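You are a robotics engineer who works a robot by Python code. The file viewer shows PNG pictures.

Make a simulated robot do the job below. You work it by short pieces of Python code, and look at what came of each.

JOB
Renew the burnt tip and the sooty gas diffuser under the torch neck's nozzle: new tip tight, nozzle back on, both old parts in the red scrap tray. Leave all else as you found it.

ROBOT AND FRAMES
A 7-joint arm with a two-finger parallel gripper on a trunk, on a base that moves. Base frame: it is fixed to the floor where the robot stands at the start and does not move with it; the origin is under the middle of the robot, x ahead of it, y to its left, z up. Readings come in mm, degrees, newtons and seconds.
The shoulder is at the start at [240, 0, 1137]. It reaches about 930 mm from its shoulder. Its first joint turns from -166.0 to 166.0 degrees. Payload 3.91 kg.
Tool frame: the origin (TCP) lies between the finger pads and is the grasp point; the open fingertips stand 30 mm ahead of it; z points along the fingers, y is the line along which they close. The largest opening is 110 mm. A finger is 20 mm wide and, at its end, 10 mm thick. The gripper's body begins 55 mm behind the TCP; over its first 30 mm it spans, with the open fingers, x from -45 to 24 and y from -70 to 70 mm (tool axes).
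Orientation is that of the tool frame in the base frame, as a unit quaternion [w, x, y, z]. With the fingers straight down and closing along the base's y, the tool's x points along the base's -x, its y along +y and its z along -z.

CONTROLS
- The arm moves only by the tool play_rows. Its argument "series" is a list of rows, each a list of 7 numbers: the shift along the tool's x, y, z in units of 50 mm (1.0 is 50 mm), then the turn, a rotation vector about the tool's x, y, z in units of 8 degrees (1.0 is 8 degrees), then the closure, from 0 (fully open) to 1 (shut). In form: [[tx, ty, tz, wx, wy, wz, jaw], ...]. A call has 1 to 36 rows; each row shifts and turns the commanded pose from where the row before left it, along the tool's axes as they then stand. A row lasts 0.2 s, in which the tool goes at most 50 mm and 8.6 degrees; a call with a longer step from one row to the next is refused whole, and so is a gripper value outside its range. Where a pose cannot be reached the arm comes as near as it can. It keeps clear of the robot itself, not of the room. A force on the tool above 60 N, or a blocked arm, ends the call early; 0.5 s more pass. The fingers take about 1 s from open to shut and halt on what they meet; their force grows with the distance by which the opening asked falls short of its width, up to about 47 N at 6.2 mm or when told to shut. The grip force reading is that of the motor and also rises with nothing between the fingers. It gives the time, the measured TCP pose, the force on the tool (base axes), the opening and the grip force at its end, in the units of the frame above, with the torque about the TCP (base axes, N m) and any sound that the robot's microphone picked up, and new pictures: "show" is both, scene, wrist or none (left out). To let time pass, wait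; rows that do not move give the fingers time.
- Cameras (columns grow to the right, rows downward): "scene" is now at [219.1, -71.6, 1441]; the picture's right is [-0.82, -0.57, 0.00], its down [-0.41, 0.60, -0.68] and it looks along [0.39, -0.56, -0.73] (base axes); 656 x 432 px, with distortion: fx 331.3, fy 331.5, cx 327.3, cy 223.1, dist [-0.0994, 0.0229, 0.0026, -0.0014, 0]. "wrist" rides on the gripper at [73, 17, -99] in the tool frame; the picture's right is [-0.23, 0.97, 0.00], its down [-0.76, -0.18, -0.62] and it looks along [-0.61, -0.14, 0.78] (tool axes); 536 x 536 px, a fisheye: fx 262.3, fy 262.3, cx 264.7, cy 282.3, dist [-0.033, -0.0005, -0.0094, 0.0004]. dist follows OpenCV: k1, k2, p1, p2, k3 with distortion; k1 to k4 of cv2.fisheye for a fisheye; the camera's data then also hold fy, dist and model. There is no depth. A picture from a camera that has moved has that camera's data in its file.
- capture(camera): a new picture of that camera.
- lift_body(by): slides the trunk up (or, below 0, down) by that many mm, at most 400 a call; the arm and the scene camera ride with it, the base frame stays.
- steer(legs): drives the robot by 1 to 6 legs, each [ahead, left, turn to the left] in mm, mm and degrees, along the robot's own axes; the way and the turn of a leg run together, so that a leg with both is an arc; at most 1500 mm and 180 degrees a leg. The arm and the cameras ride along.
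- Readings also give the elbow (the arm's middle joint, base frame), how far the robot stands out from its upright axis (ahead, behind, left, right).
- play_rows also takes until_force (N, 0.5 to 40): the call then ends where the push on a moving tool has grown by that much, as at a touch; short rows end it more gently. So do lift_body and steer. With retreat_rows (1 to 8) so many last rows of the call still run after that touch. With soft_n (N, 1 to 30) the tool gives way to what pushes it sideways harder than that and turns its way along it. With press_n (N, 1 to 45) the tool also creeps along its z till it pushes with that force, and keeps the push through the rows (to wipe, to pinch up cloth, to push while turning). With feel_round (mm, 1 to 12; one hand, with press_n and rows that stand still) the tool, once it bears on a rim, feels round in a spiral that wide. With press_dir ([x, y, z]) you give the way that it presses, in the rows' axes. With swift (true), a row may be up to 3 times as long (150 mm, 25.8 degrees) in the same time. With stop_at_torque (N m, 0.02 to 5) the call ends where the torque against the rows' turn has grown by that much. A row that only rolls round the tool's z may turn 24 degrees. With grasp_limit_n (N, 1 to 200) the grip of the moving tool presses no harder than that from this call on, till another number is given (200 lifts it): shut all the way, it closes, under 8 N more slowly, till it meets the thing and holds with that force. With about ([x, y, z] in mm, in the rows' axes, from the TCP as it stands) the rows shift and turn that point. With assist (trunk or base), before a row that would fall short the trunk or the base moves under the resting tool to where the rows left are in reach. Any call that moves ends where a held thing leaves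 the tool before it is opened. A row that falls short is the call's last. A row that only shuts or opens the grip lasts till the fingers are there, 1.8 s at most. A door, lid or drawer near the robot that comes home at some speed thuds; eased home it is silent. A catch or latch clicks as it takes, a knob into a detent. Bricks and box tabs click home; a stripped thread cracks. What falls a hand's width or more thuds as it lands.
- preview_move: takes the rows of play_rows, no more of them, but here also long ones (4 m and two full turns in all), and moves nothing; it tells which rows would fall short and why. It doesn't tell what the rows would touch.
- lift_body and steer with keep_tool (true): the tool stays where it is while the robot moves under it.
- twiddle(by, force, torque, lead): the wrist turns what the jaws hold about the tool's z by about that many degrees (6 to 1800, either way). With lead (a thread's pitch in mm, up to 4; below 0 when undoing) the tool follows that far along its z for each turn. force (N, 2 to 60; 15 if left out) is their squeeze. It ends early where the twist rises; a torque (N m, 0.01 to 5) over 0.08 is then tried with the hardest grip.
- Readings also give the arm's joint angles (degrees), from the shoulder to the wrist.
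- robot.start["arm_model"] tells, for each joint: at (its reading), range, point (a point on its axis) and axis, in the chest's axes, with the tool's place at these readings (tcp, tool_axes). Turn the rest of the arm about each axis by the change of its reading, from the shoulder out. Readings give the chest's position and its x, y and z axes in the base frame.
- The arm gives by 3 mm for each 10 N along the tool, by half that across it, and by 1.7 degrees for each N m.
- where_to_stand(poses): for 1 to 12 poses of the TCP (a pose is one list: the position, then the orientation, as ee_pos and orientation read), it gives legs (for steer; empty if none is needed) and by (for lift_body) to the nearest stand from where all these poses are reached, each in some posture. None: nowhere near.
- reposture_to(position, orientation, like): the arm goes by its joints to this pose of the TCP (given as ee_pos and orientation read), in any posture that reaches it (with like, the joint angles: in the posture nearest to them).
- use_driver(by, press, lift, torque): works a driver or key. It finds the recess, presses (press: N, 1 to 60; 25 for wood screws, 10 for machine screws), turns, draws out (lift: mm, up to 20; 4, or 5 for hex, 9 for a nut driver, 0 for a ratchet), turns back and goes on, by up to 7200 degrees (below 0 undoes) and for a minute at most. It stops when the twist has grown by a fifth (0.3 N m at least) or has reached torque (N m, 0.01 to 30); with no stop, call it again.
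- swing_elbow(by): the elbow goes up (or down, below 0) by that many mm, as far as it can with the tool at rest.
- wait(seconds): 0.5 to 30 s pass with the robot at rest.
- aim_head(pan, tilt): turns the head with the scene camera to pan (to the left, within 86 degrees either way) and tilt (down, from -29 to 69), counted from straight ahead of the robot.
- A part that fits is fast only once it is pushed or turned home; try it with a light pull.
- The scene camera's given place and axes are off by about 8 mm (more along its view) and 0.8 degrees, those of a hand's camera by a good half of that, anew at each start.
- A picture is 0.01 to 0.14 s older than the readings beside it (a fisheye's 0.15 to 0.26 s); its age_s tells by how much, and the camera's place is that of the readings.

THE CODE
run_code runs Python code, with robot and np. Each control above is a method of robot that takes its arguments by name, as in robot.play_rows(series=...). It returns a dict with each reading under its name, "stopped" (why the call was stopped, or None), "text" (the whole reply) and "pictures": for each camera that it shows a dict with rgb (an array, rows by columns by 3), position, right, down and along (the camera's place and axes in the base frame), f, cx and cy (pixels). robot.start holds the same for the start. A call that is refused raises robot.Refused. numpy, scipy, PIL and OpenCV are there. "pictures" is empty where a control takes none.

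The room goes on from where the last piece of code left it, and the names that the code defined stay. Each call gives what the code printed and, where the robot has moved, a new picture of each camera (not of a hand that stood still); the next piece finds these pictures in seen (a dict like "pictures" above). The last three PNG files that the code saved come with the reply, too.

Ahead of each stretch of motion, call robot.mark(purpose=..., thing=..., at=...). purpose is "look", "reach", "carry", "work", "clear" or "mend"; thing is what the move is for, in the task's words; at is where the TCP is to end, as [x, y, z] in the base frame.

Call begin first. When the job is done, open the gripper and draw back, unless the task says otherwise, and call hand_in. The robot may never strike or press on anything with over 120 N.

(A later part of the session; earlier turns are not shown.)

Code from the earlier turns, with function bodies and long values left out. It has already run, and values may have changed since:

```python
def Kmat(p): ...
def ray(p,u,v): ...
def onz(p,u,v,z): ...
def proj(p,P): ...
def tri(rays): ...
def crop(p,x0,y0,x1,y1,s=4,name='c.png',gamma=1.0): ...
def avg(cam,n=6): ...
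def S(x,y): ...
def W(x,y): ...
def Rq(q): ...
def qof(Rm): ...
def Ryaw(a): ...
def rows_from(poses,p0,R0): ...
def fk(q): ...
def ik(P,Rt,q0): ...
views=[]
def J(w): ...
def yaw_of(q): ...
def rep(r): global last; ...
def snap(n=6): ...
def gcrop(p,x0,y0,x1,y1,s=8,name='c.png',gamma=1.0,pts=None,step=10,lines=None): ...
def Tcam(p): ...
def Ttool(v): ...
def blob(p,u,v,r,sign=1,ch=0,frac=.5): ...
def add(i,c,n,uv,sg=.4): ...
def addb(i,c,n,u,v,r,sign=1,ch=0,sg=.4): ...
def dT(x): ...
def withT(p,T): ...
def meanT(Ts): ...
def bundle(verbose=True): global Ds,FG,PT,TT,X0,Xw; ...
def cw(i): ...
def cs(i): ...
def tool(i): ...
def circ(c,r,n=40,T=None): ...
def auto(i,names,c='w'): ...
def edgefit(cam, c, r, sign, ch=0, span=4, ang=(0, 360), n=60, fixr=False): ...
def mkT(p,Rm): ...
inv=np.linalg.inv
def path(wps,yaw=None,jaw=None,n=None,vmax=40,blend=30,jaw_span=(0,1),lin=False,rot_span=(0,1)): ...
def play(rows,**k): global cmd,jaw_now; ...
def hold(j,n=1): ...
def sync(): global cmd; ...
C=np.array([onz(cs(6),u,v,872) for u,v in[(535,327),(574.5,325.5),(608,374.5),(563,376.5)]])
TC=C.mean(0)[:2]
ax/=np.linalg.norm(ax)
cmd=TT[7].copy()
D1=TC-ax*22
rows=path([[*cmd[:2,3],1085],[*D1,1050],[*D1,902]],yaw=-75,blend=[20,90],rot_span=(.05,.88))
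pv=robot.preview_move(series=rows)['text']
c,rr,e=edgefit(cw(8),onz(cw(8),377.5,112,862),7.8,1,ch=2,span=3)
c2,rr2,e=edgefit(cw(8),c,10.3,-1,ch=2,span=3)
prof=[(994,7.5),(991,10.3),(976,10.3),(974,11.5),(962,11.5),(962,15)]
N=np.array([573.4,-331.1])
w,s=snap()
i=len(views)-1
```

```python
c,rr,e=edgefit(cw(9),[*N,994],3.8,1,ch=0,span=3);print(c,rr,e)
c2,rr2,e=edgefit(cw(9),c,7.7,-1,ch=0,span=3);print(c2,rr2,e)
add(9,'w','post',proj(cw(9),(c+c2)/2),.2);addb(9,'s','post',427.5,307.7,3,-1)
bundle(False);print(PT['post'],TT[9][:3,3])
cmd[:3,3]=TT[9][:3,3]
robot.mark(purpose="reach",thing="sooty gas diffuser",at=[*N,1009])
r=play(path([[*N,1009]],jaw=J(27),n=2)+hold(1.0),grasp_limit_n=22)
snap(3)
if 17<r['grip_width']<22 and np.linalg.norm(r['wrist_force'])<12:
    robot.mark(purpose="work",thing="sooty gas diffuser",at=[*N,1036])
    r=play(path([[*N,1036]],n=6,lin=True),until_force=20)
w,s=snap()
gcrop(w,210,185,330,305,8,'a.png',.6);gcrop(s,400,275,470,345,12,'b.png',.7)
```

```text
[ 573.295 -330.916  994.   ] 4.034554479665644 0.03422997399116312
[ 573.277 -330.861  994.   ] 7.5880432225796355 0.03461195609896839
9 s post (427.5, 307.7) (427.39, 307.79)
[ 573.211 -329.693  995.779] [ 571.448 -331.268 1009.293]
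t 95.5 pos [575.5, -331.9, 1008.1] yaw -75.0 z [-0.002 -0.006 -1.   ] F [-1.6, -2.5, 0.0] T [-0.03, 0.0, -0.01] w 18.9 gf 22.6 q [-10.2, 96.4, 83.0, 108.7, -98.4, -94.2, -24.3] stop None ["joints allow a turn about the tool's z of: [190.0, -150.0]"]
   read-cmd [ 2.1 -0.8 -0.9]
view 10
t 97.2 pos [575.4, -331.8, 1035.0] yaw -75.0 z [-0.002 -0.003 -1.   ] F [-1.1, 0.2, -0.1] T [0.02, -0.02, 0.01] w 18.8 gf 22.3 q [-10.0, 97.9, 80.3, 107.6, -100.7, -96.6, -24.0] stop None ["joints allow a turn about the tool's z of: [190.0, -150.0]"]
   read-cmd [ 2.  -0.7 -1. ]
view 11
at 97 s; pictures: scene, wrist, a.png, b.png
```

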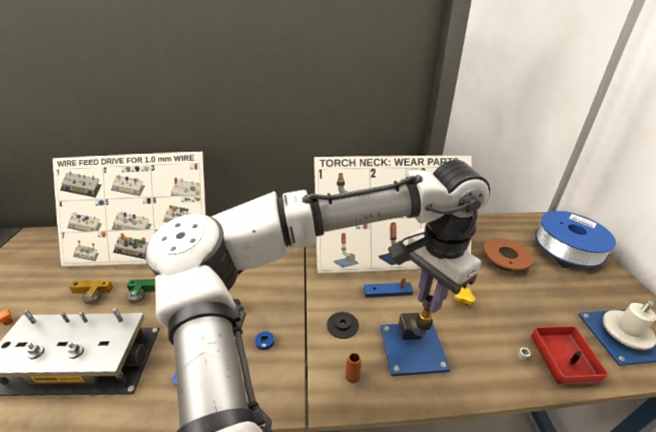

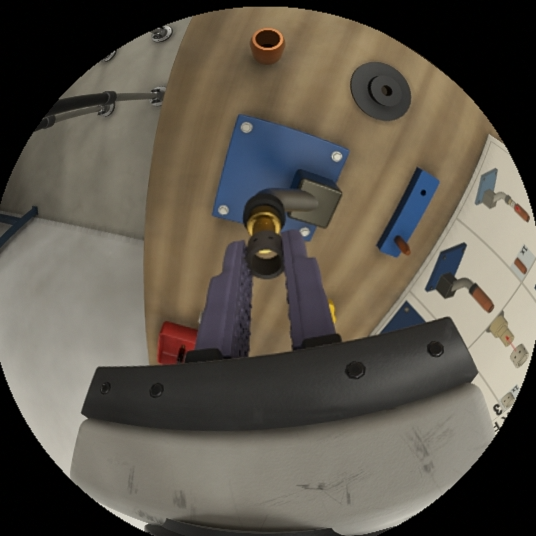

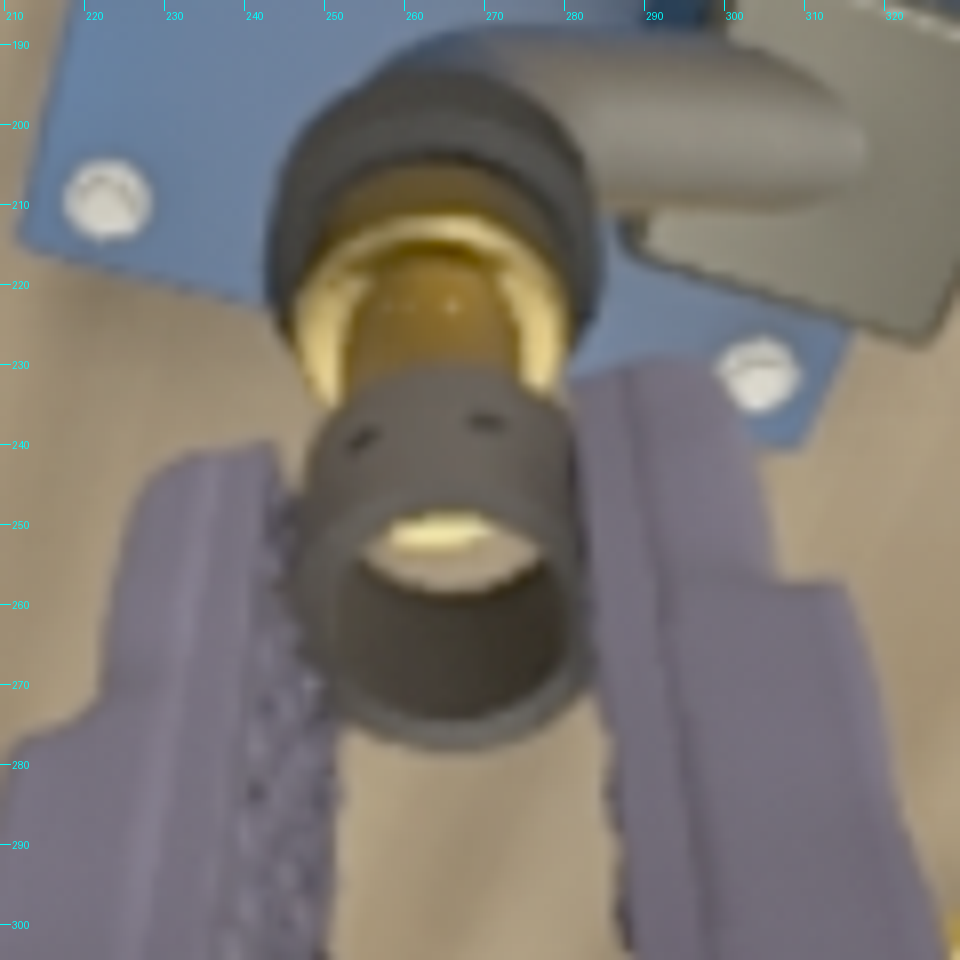

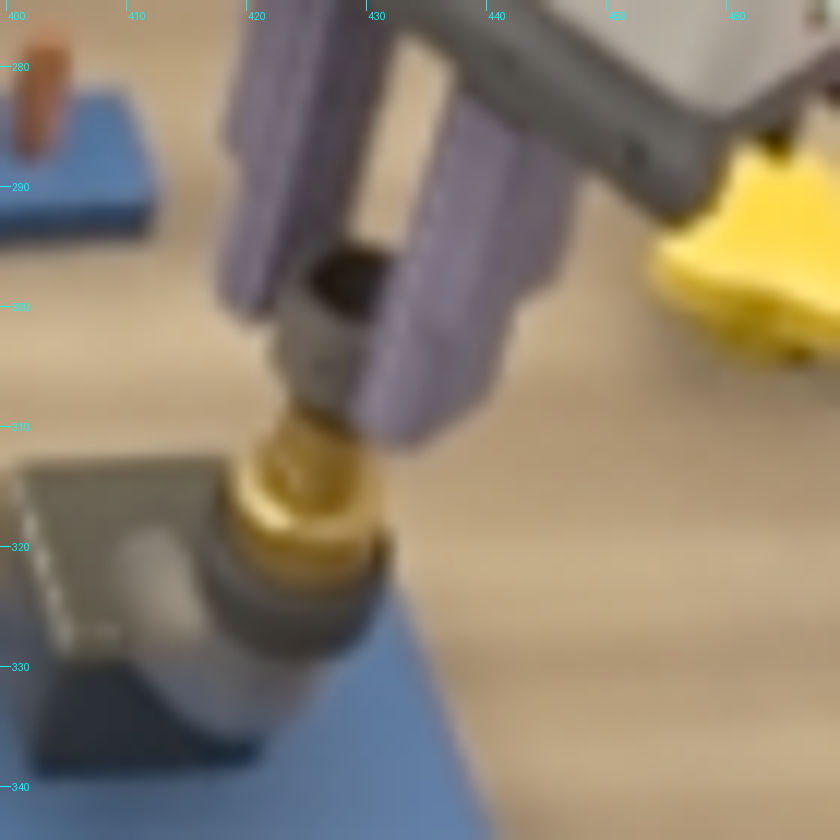

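```python
auto(10,['nL','nR','fL','hole']);auto(11,['nL','nR','fL','hole']);bundle(False);print(TT[10][:3,3],TT[11][:3,3],TT[11][:3,2],cmd[:3,2])
cmd[:3,3]=(cmd[:3,3]+TT[11][:3,3]*2)/3
D2=TC+ax*17
robot.mark(purpose="carry",thing="sooty gas diffuser",at=[*D2,885])
r=play(path([[*N,1068],[*D2,1030],[*D2,892]],yaw=-75,blend=[16,80]))
if not r['stopped']:
    r=play(path([[*D2,879]],n=6,lin=True),until_force=3)
    snap(3)
    robot.mark(purpose="clear",thing="sooty gas diffuser",at=list(cmd[:3,3]))
    play(hold(J(32)))
w,s=snap()
gcrop(w,220,70,340,170,9,'a.png',.8);gcrop(s,500,290,640,400,8,'b.png',.7)
```

```text
10 w nL (np.float64(244.4), np.float64(127.2)) (245.0, 128.14)
10 w nR (np.float64(219.9), np.float64(217.7)) (220.38, 218.44)
10 w fL (np.float64(343.4), np.float64(159.4)) (343.58, 160.53)
10 w hole (np.float64(434.4), np.float64(198.9)) (434.34, 199.88)
11 w nL (np.float64(246.2), np.float64(126.2)) (246.08, 126.91)
11 w nR (np.float64(223.3), np.float64(208.7)) (222.97, 209.56)
11 w fL (np.float64(336.2), np.float64(155.0)) (336.25, 155.87)
11 w hole (np.float64(422.9), np.float64(191.2)) (422.92, 192.28)
[ 574.651 -331.225 1008.473] [ 575.299 -330.715 1034.528] [-0.002 -0.001 -1.   ] [ 0.  0. -1.]
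t 101.2 pos [472.7, -641.2, 892.3] yaw -75.0 z [-0.002 -0.003 -1.   ] F [0.5, -0.1, -0.8] T [-0.02, -0.01, -0.02] w 18.8 gf 22.1 q [45.3, 87.6, 93.1, 49.5, -90.3, -85.9, -19.9] stop None ["joints allow a turn about the tool's z of: [190.0, -150.0]"]
   read-cmd [ 1.5 -0.7  0.3]
t 102.9 pos [470.7, -641.8, 886.8] yaw -75.0 z [-0.002 -0.003 -1.   ] F [0.0, -0.1, 0.6] T [0.0, 0.04, -0.01] w 18.8 gf 22.2 q [45.1, 87.0, 93.1, 49.9, -89.8, -85.5, -20.2] stop stopped in row 6: the force on the tool changed by as much as was asked; the commanded pose now lies on the row's line, as far along as the tool got ["joints allow a turn about the tool's z of: [190.0, -150.0]", "stopped in row 6: the force on the tool changed by as much as was asked; the commanded pose now lies on the row's line, as far along as the tool got"]
   read-cmd [-0.5 -1.3  7.8]
   resync position
view 12
t 103.6 pos [470.6, -641.7, 886.8] yaw -75.0 z [-0.002 -0.003 -1.   ] F [0.1, 0.7, 0.7] T [-0.01, 0.0, 0.0] w 31.9 gf 0.1 q [45.1, 87.0, 93.1, 49.9, -89.8, -85.5, -20.2] stop None ['mean force: [0.19, 0.29, 0.17]', "joints allow a turn about the tool's z of: [190.0, -150.0]"]
   read-cmd [-0.1  0.1  0. ]
view 13
at 104 s; pictures: scene, wrist, a.png, b.png
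```

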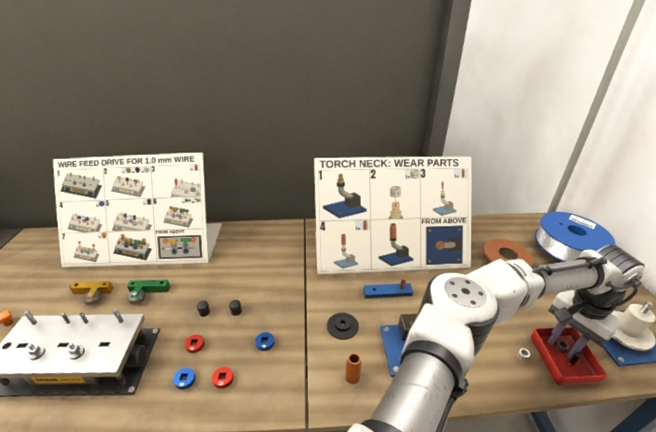

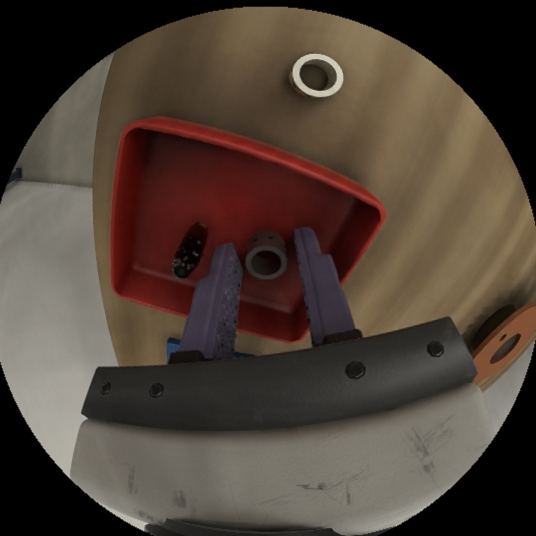

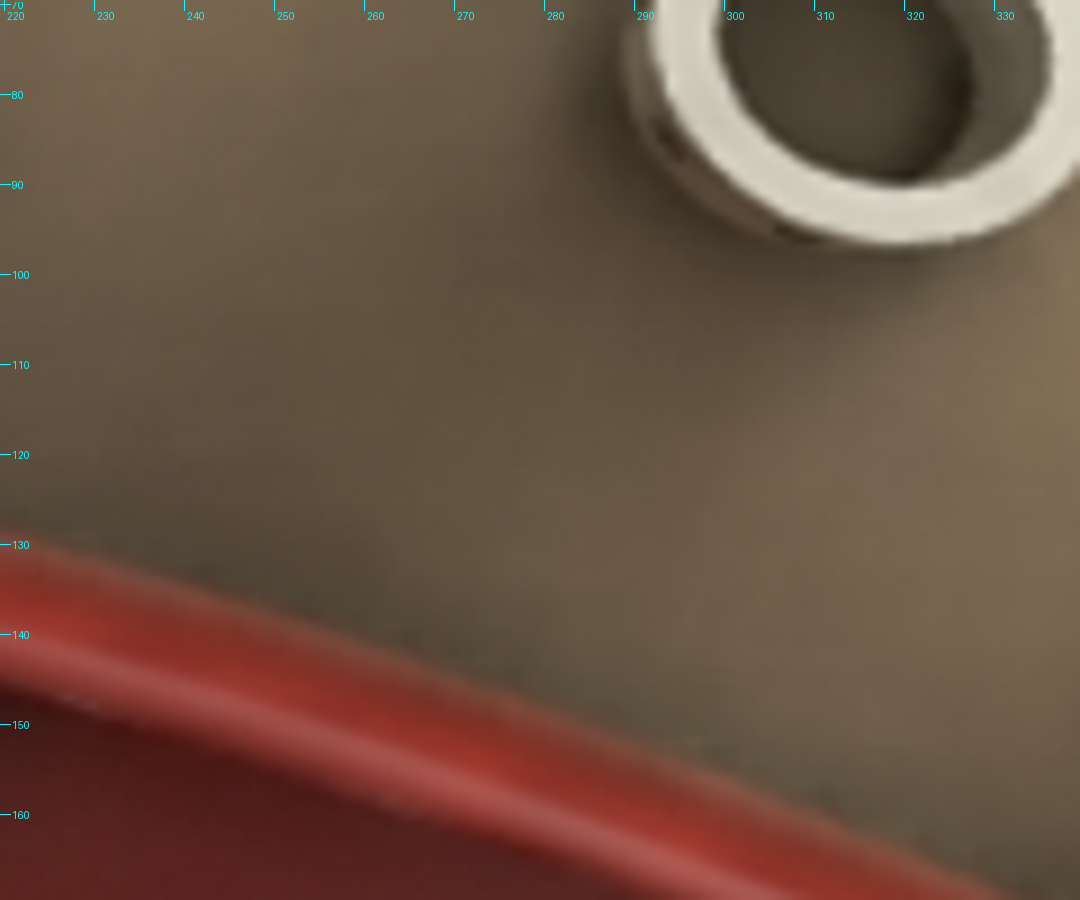

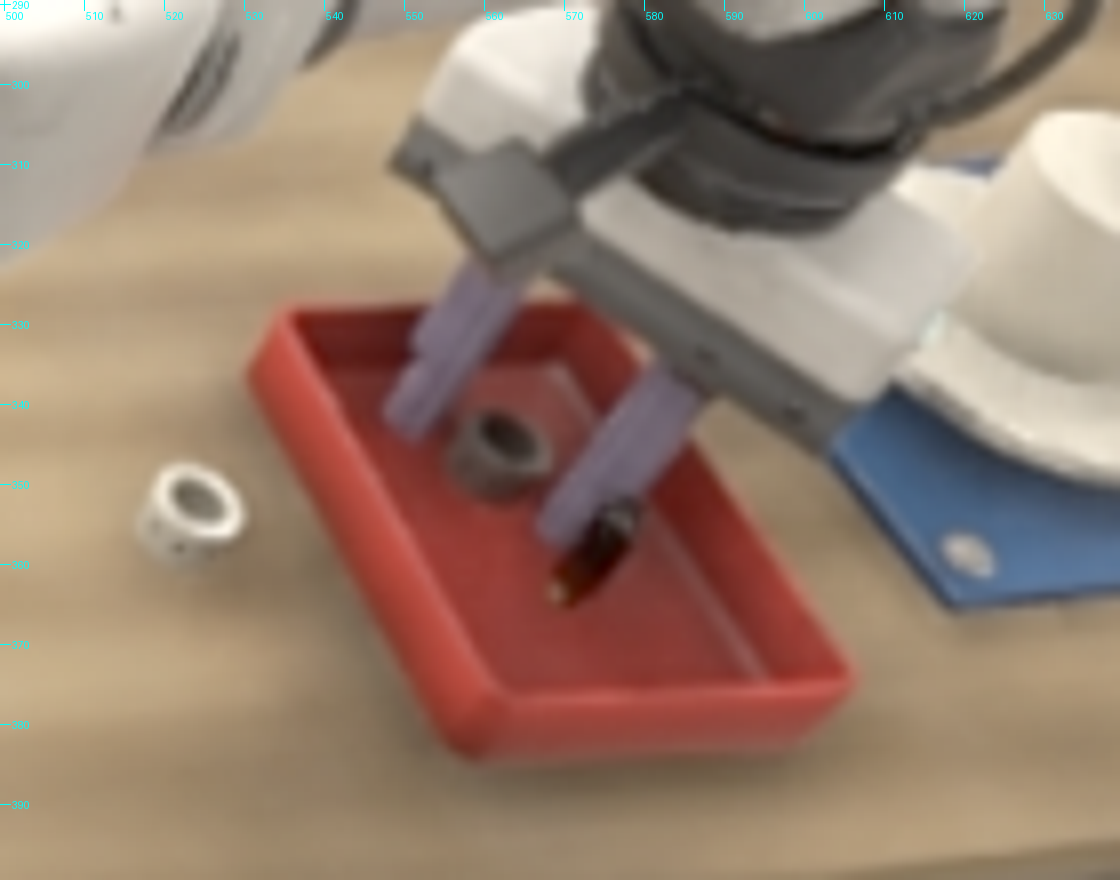

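```python
def ringfit(cam,c0):
    c,rr,e=edgefit(cam,c0,7.7,1,ch=2,span=4);c2,rr2,e2=edgefit(cam,c,10.6,-1,ch=2,span=3);print(c,rr,e,c2,rr2,e2);return (c+c2)/2
c=ringfit(cw(13),onz(cw(13),317.5,75.5,865));add(13,'w','ring',proj(cw(13),c),.3)
bundle(False);print(PT['ring'],TT[13][:3,3])
RG=PT['ring'][:2].copy()
cmd[:3,3]=(cmd[:3,3]+TT[13][:3,3]+np.array([*D2,886.8]))/3
robot.mark(purpose="reach",thing="new gas diffuser",at=[*RG,885])
r=play(path([[*cmd[:2,3],945],[*RG,945],[*RG,886]],yaw=-75,blend=28,vmax=30,jaw=J(36),jaw_span=(.3,.5)))
w,s=snap();i=len(views)-1
c=ringfit(cw(i),PT['ring']);print(inv(tool(i))@np.r_[c,1])
gcrop(w,210,195,330,305,9,'a.png',.8,pts=proj(cw(i),[(tool(i)@[0,0,z,1])[:3] for z in(20,36)]));gcrop(s,495,320,565,380,12,'b.png',.7)
```

```text
[ 489.649 -547.418  865.   ] 7.82250490765252 0.029951047015319254 [ 489.628 -547.455  865.   ] 10.703107324189526 0.02978724718520187
[ 490.091 -546.615  864.27 ] [ 471.072 -640.799  886.126]
t 106.1 pos [490.8, -547.3, 884.3] yaw -75.0 z [-0.002 -0.003 -1.   ] F [-0.6, -0.2, -0.6] T [0.02, 0.0, 0.0] w 35.9 gf 0.1 q [26.3, 87.0, 94.1, 78.0, -88.0, -85.2, -29.5] stop None ["joints allow a turn about the tool's z of: [200.0, -140.0]"]
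   read-cmd [ 0.7 -0.7 -1.7]
view 14
[ 488.759 -548.817  864.27 ] 7.9335209506110225 0.03821628123065146 [ 488.75  -548.719  864.27 ] 10.91056094171368 0.05834927379782062
[-0.802 -2.095 19.947  1.   ]
at 106 s; pictures: scene, wrist, a.png, b.png
```

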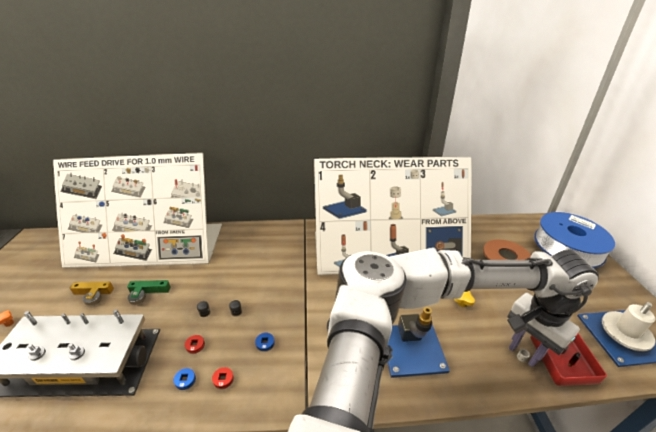

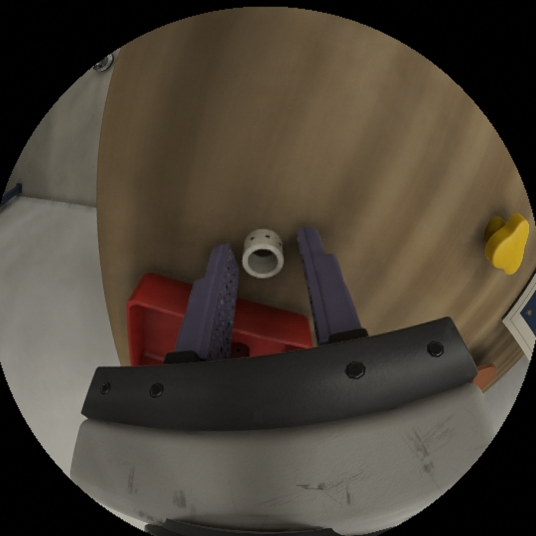

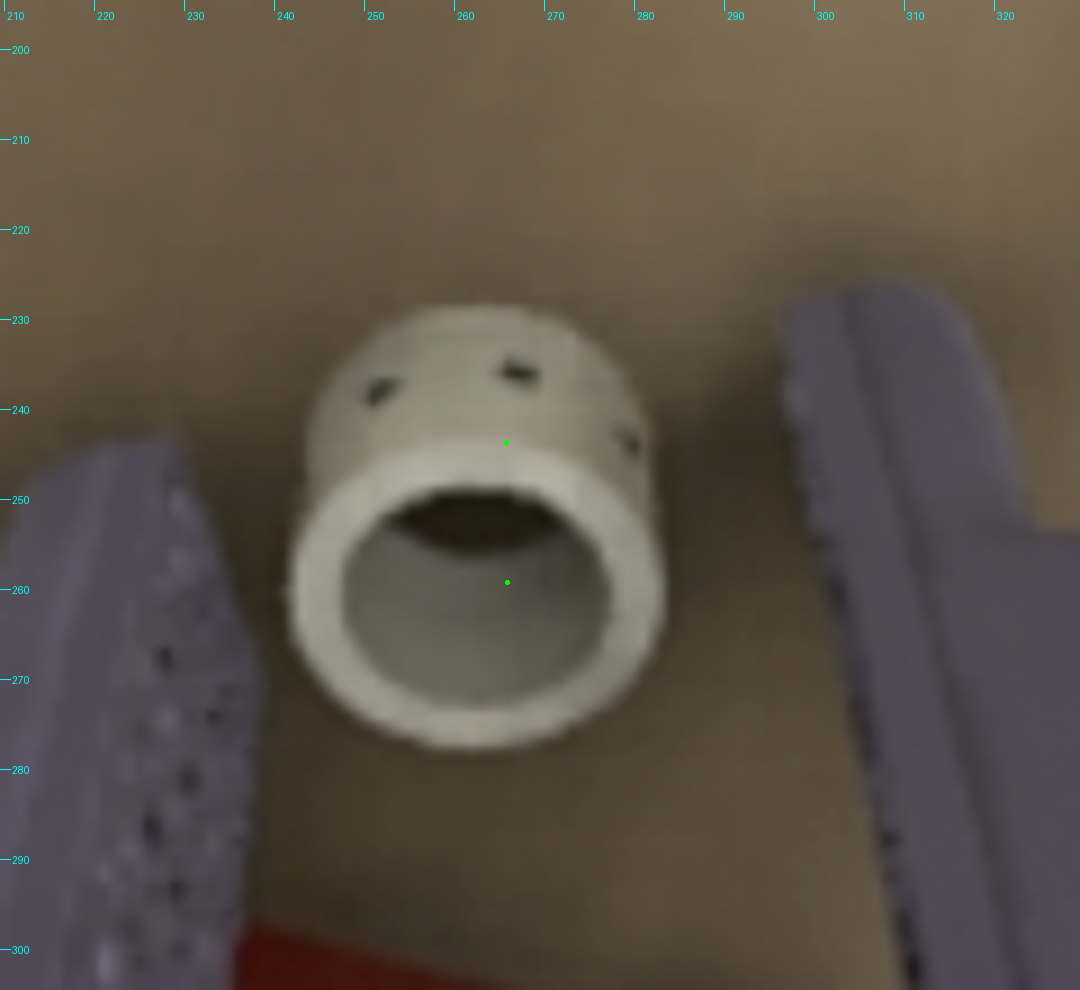

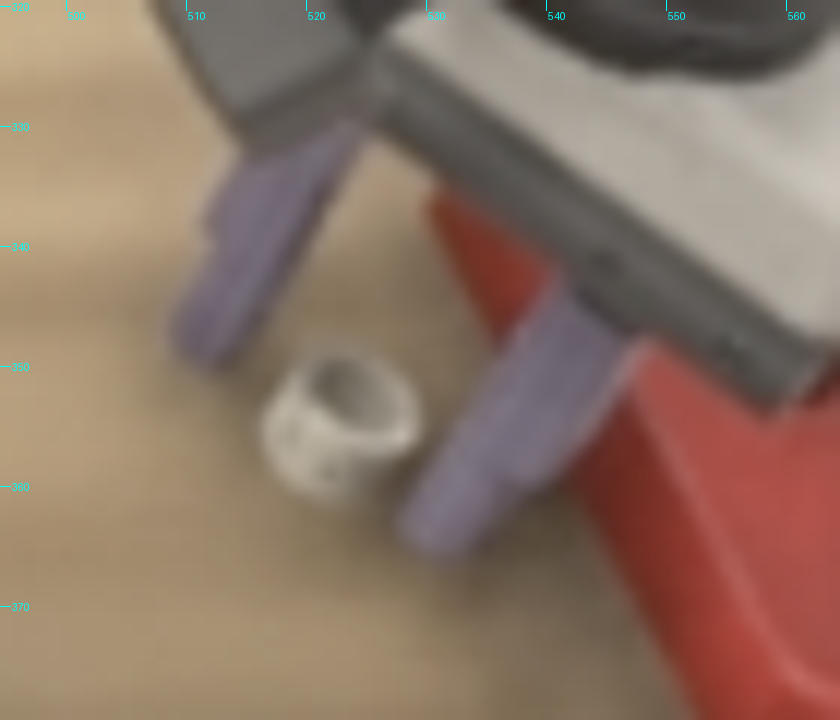

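```python
tgt=(cmd@[-.3,-1.8,0.5,1])[:3]
robot.mark(purpose="reach",thing="new gas diffuser",at=list(tgt))
r=play(path([tgt],jaw=J(28),n=2)+hold(1.0),grasp_limit_n=22)
snap(3)
if 17<r['grip_width']<22 and np.linalg.norm(r['wrist_force'])<12:
    robot.mark(purpose="carry",thing="new gas diffuser",at=[*N,1037])
    r=play(path([[*cmd[:2,3],1060],[*N,1085],[*N,1037]],yaw=-75,blend=[80,24]))
w,s=snap();i=len(views)-1
auto(i,['nL','nR','fL','hole']);bundle(False);print(TT[i])
gcrop(w,225,185,310,290,11,'a.png',.7,pts=proj(cw(i),[(tool(i)@[0,0,z,1])[:3] for z in(18,34)]));gcrop(s,405,280,455,335,16,'b.png',.8)
```

```text
t 107.7 pos [490.2, -547.6, 884.4] yaw -75.0 z [-0.002 -0.006 -1.   ] F [0.5, 1.0, 0.6] T [0.0, 0.02, 0.0] w 19.1 gf 22.8 q [26.2, 87.0, 94.1, 78.2, -88.0, -85.2, -29.7] stop None ["joints allow a turn about the tool's z of: [200.0, -140.0]"]
   read-cmd [ 1.8 -0.2 -1.1]
view 15
t 111.3 pos [574.2, -331.3, 1033.8] yaw -75.0 z [-0.002 -0.003 -1.   ] F [0.4, 0.0, 0.3] T [-0.01, 0.0, 0.02] w 19.0 gf 22.7 q [-9.7, 96.0, 79.5, 107.9, -99.1, -97.8, -24.5] stop None ["joints allow a turn about the tool's z of: [190.0, -150.0]"]
   read-cmd [ 0.8 -0.2 -3.2]
view 16
16 w nL (np.float64(246.7), np.float64(126.3)) (247.59, 126.27)
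16 w nR (np.float64(223.7), np.float64(209.2)) (224.62, 208.79)
16 w fL (np.float64(337.1), np.float64(155.5)) (337.53, 155.4)
16 w hole (np.float64(423.8), np.float64(191.9)) (423.73, 191.7)
[[  -0.259    0.966   -0.003  574.056]
 [   0.966    0.259   -0.004 -331.204]
 [  -0.003   -0.003   -1.    1034.05 ]
 [   0.       0.       0.       1.   ]]
at 111 s; pictures: scene, wrist, a.png, b.png
```

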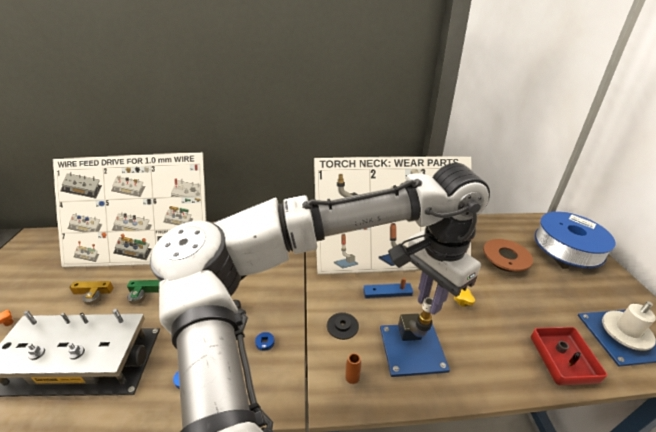

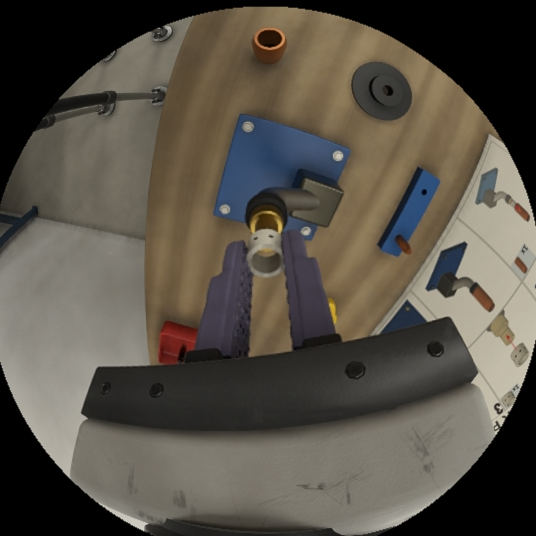

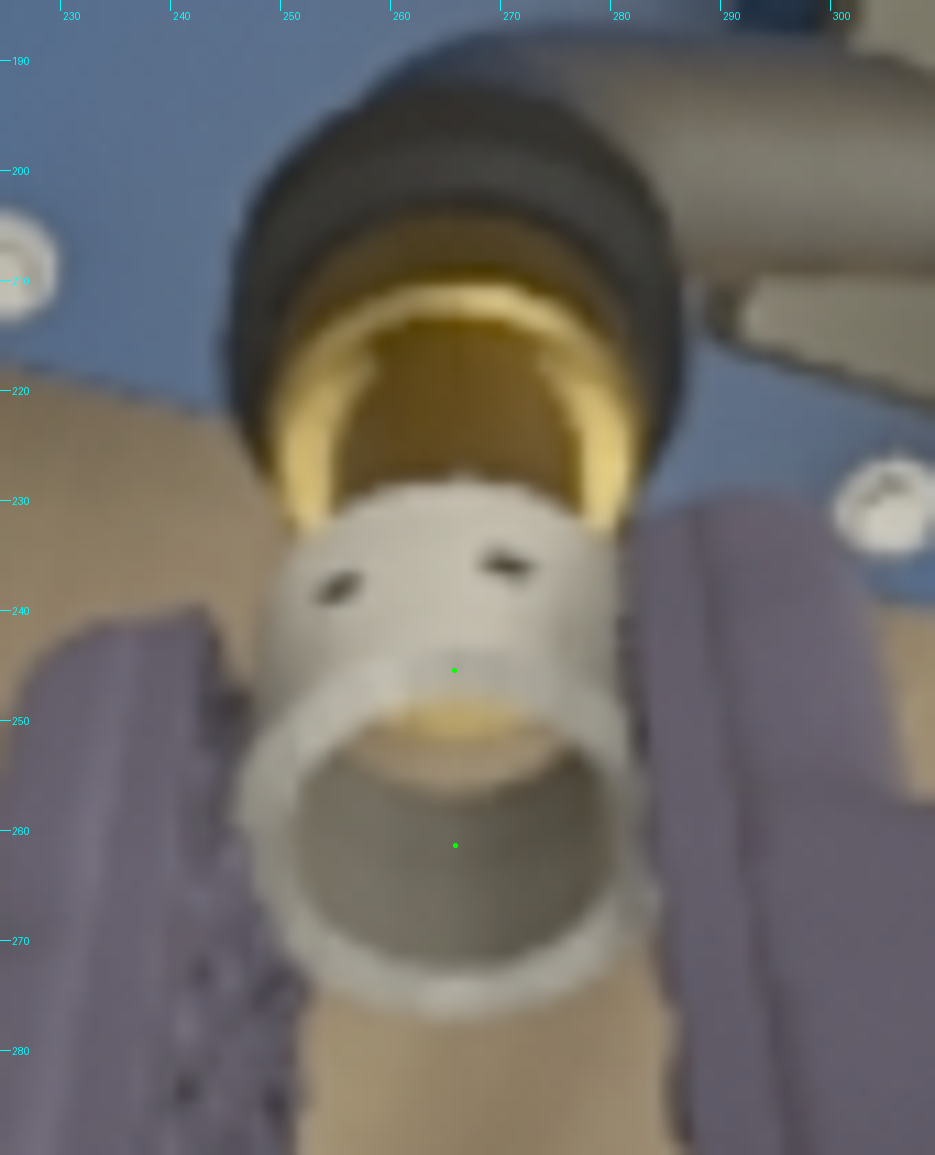

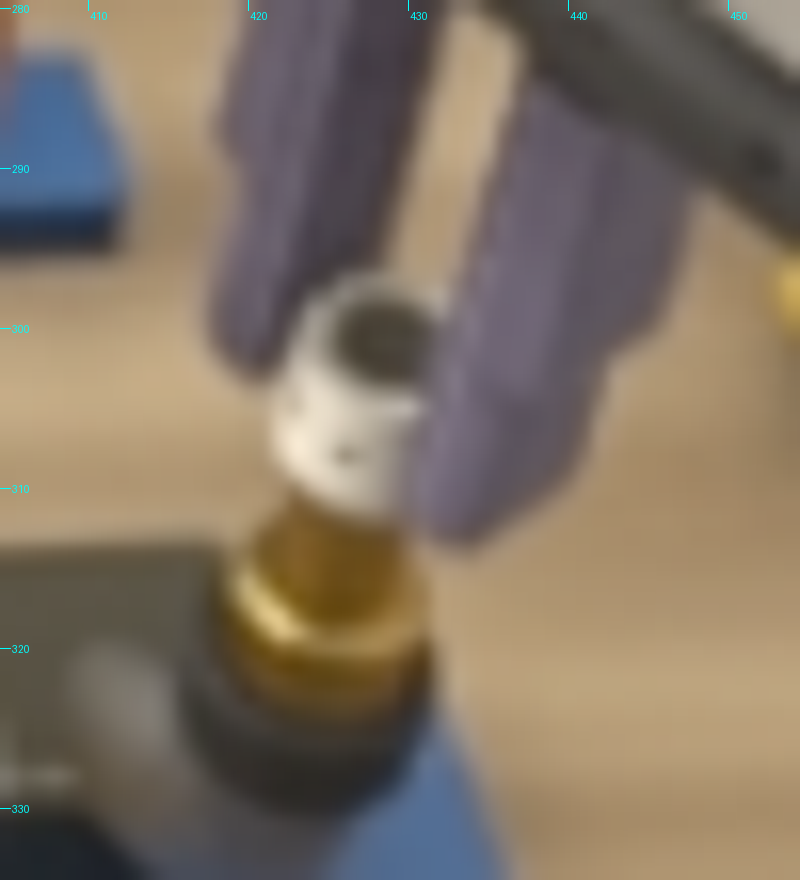

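```python
cmd[2,3]=1034.8
robot.mark(purpose="carry",thing="new gas diffuser",at=[*N,1009])
r=play(path([[N[0]-.1,N[1]+.3,1031],[N[0]-.1,N[1]+.3,1003]],n=13,lin=True,blend=1),until_force=5)
w,s=snap();i=len(views)-1
auto(i,['nL','nR','fL','hole']);bundle(False);print(TT[i][:3,3])
gcrop(w,225,185,310,290,9,'a.png',.7,pts=proj(cw(i),[(tool(i)@[0,0,z,1])[:3] for z in(18,34)]));gcrop(s,405,280,455,335,14,'b.png',.8)
```

```text
t 112.8 pos [574.5, -331.2, 1029.1] yaw -75.0 z [-0.001 -0.004 -1.   ] F [0.1, 0.0, -0.5] T [0.0, -0.01, -0.03] w 18.9 gf 22.1 q [-9.8, 95.5, 79.8, 108.1, -98.5, -97.7, -24.5] stop stopped in row 5: the force on the tool changed by as much as was asked; the commanded pose now lies on the row's line, as far along as the tool got ["joints allow a turn about the tool's z of: [190.0, -150.0]", "stopped in row 5: the force on the tool changed by as much as was asked; the commanded pose now lies on the row's line, as far along as the tool got"]
   read-cmd [ 1.2 -0.4 26.1]
   resync position
view 17
17 w nL (np.float64(246.8), np.float64(127.0)) (246.18, 126.88)
17 w nR (np.float64(223.3), np.float64(210.9)) (222.73, 210.91)
17 w fL (np.float64(338.3), np.float64(156.7)) (337.85, 156.6)
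17 w hole (np.float64(425.5), np.float64(193.7)) (425.42, 193.57)
[ 574.554 -330.658 1029.243]
at 113 s; pictures: scene, wrist, a.png, b.png
```

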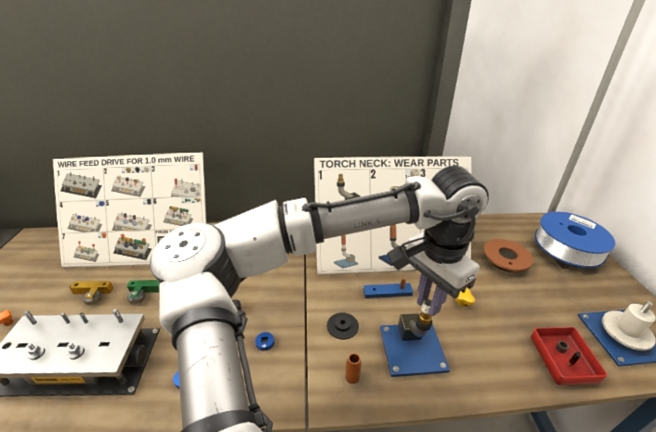

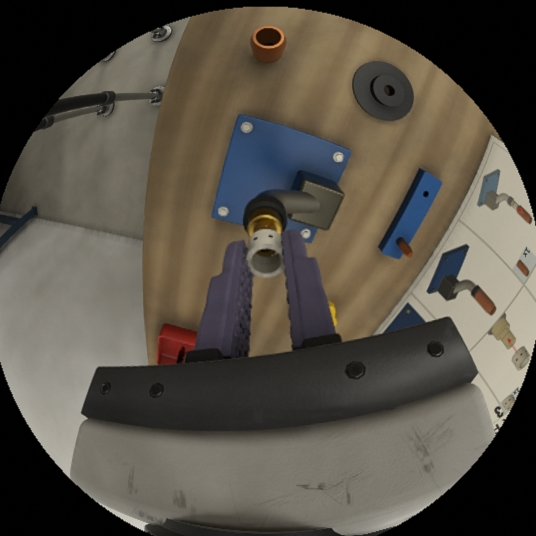

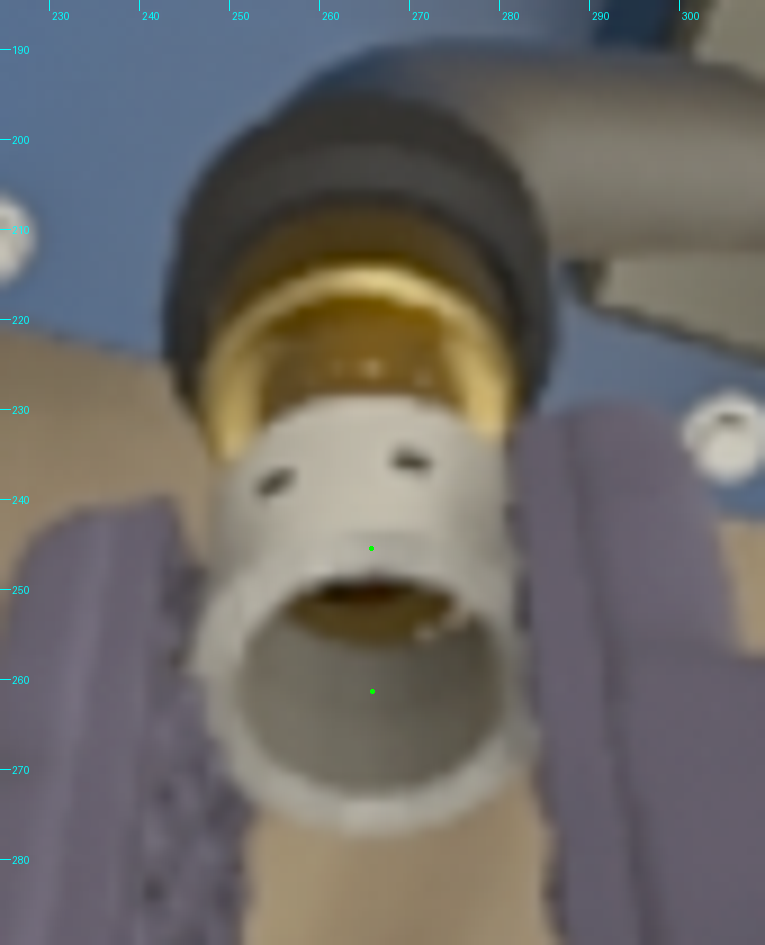

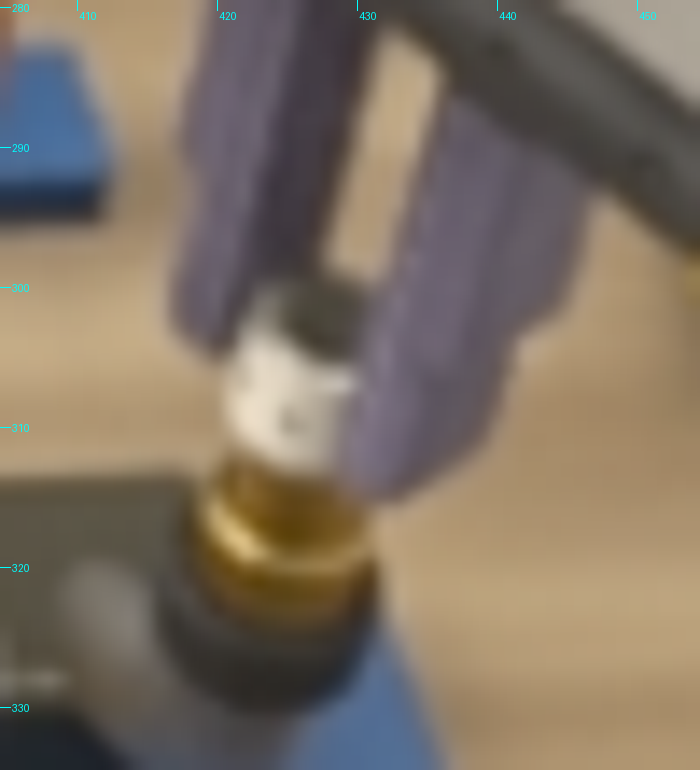

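```python
robot.mark(purpose="work",thing="new gas diffuser",at=[*N,1009])
r=play([[0.1/50,-0.9/50,0,0,0,0,1.0]])
r=play(hold(1.0,8),press_n=8,feel_round=2.5)
w,s=snap();i=len(views)-1
auto(i,['nL','nR','fL','hole']);bundle(False);print(TT[i][:3,3])
gcrop(w,225,185,310,290,9,'a.png',.7,pts=proj(cw(i),[(tool(i)@[0,0,z,1])[:3] for z in(18,34)]));gcrop(s,405,280,455,335,14,'b.png',.8)
```

```text
t 113.3 pos [573.0, -331.7, 1028.9] yaw -75.0 z [-0.001 -0.004 -1.   ] F [-0.4, 0.4, 0.5] T [0.01, 0.01, 0.02] w 18.9 gf 22.3 q [-9.7, 95.5, 79.8, 108.2, -98.5, -97.7, -24.7] stop None ["joints allow a turn about the tool's z of: [190.0, -150.0]"]
   read-cmd [-0.6 -0.4 -0.2]
t 119.1 pos [574.0, -332.5, 1011.2] yaw -75.0 z [-0.008 -0.004 -1.   ] F [-0.9, -0.8, -0.2] T [-0.04, 0.0, -0.02] w 18.9 gf 22.1 q [-9.7, 93.6, 81.1, 108.3, -96.7, -97.2, -24.6] stop stopped in row 8: it sank and bears again, or is held from two sides; the commanded pose is now the measured one ['mean force: [0.44, -0.8, 5.69]', "joints allow a turn about the tool's z of: [190.0, -150.0]", 'the tool went since the first touch: [1.5, -0.5, -6.8]', 'stopped in row 8: it sank and bears again, or is held from two sides; the commanded pose is now the measured one']
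   read-cmd [  0.4  -1.2 -17.9]
   resync position
view 18
18 w nL (np.float64(247.0), np.float64(127.0)) (246.03, 128.25)
18 w nR (np.float64(222.3), np.float64(216.5)) (221.38, 217.79)
18 w fL (np.float64(344.8), np.float64(159.3)) (343.63, 160.46)
18 w hole (np.float64(435.0), np.float64(198.8)) (433.94, 199.87)
[ 574.361 -331.525 1011.166]
at 119 s; pictures: scene, wrist, a.png, b.png
```

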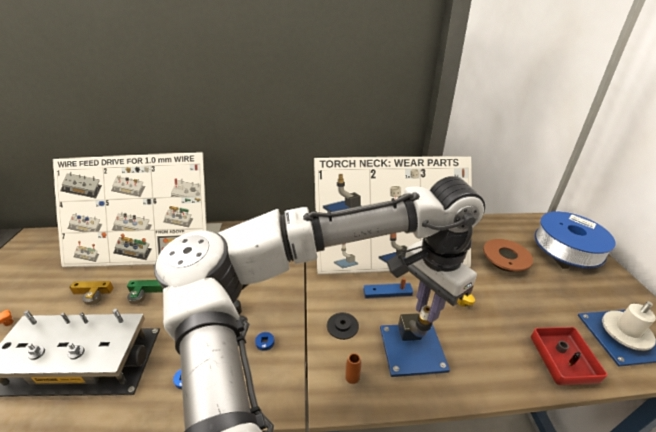

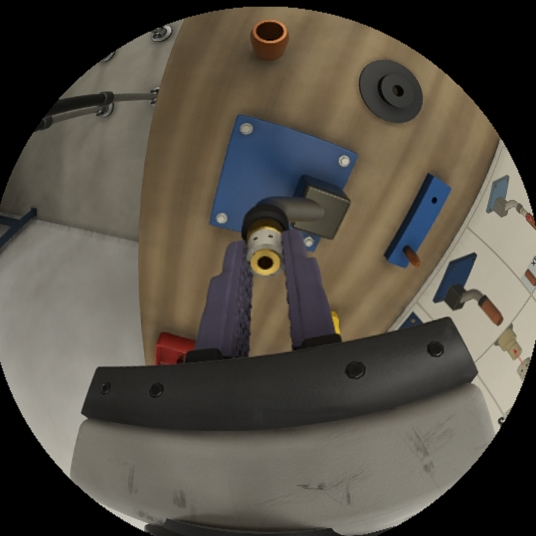

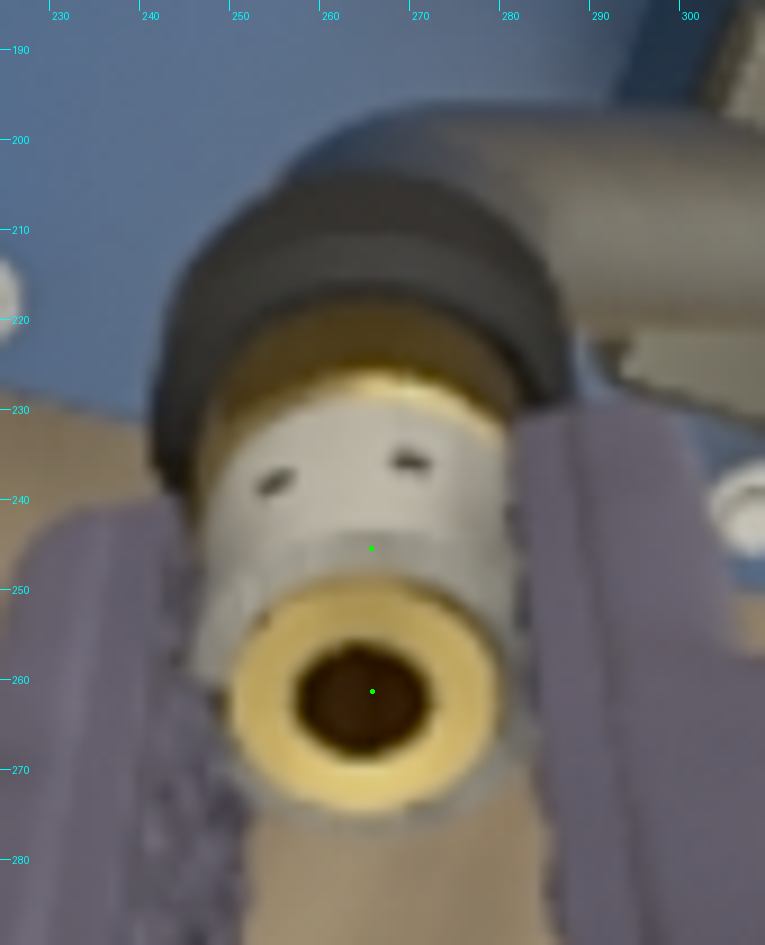

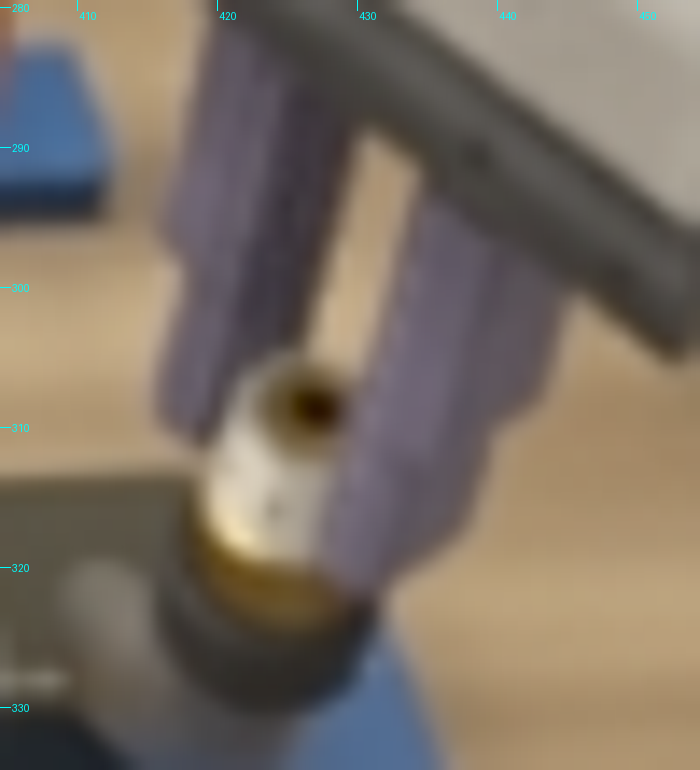

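```python
cmd=meanT([TT[18],TT[18],Ttool(views[18])]);print(cmd)
robot.mark(purpose="clear",thing="new gas diffuser",at=list(cmd[:3,3]))
play(hold(J(32)))
TP=PT['tiptop'][:2].copy();print(PT['tiptop'])
robot.mark(purpose="reach",thing="new tip",at=[*TP,900])
r=play(path([[*cmd[:2,3],1068],[*TP,1030],[*TP,901]],yaw=-75,blend=[26,70],jaw=J(26),jaw_span=(.4,.6)))
w,s=snap();i=len(views)-1
gcrop(w,215,205,320,305,10,'a.png',.8,pts=proj(cw(i),[(tool(i)@[0,0,z,1])[:3] for z in(5,37)]));gcrop(s,370,250,440,310,12,'b.png',.7)
```

```text
[[  -0.259    0.966   -0.007  574.241]
 [   0.966    0.259   -0.003 -331.85 ]
 [  -0.001   -0.008   -1.    1011.177]
 [   0.       0.       0.       1.   ]]
t 119.9 pos [574.0, -332.5, 1011.3] yaw -75.0 z [-0.008 -0.004 -1.   ] F [0.7, 0.0, 0.2] T [-0.02, -0.01, -0.01] w 31.9 gf 0.1 q [-9.6, 93.5, 81.1, 108.3, -96.7, -97.2, -24.6] stop None ['mean force: [-0.32, -0.02, 0.63]', "joints allow a turn about the tool's z of: [190.0, -150.0]"]
   read-cmd [-0.2 -0.7  0.1]
[ 742.933 -392.672  895.175]
t 122.9 pos [745.7, -392.1, 900.5] yaw -74.9 z [-0.004  0.001 -1.   ] F [-0.4, -0.2, -0.2] T [-0.01, 0.02, 0.01] w 24.6 gf 0.1 q [4.5, 85.7, 88.7, 66.4, -85.8, -89.5, 4.1] stop None ["joints allow a turn about the tool's z of: [160.0, -170.0]"]
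   read-cmd [ 2.8  0.6 -0.5]
view 19
at 123 s; pictures: scene, wrist, a.png, b.png
```

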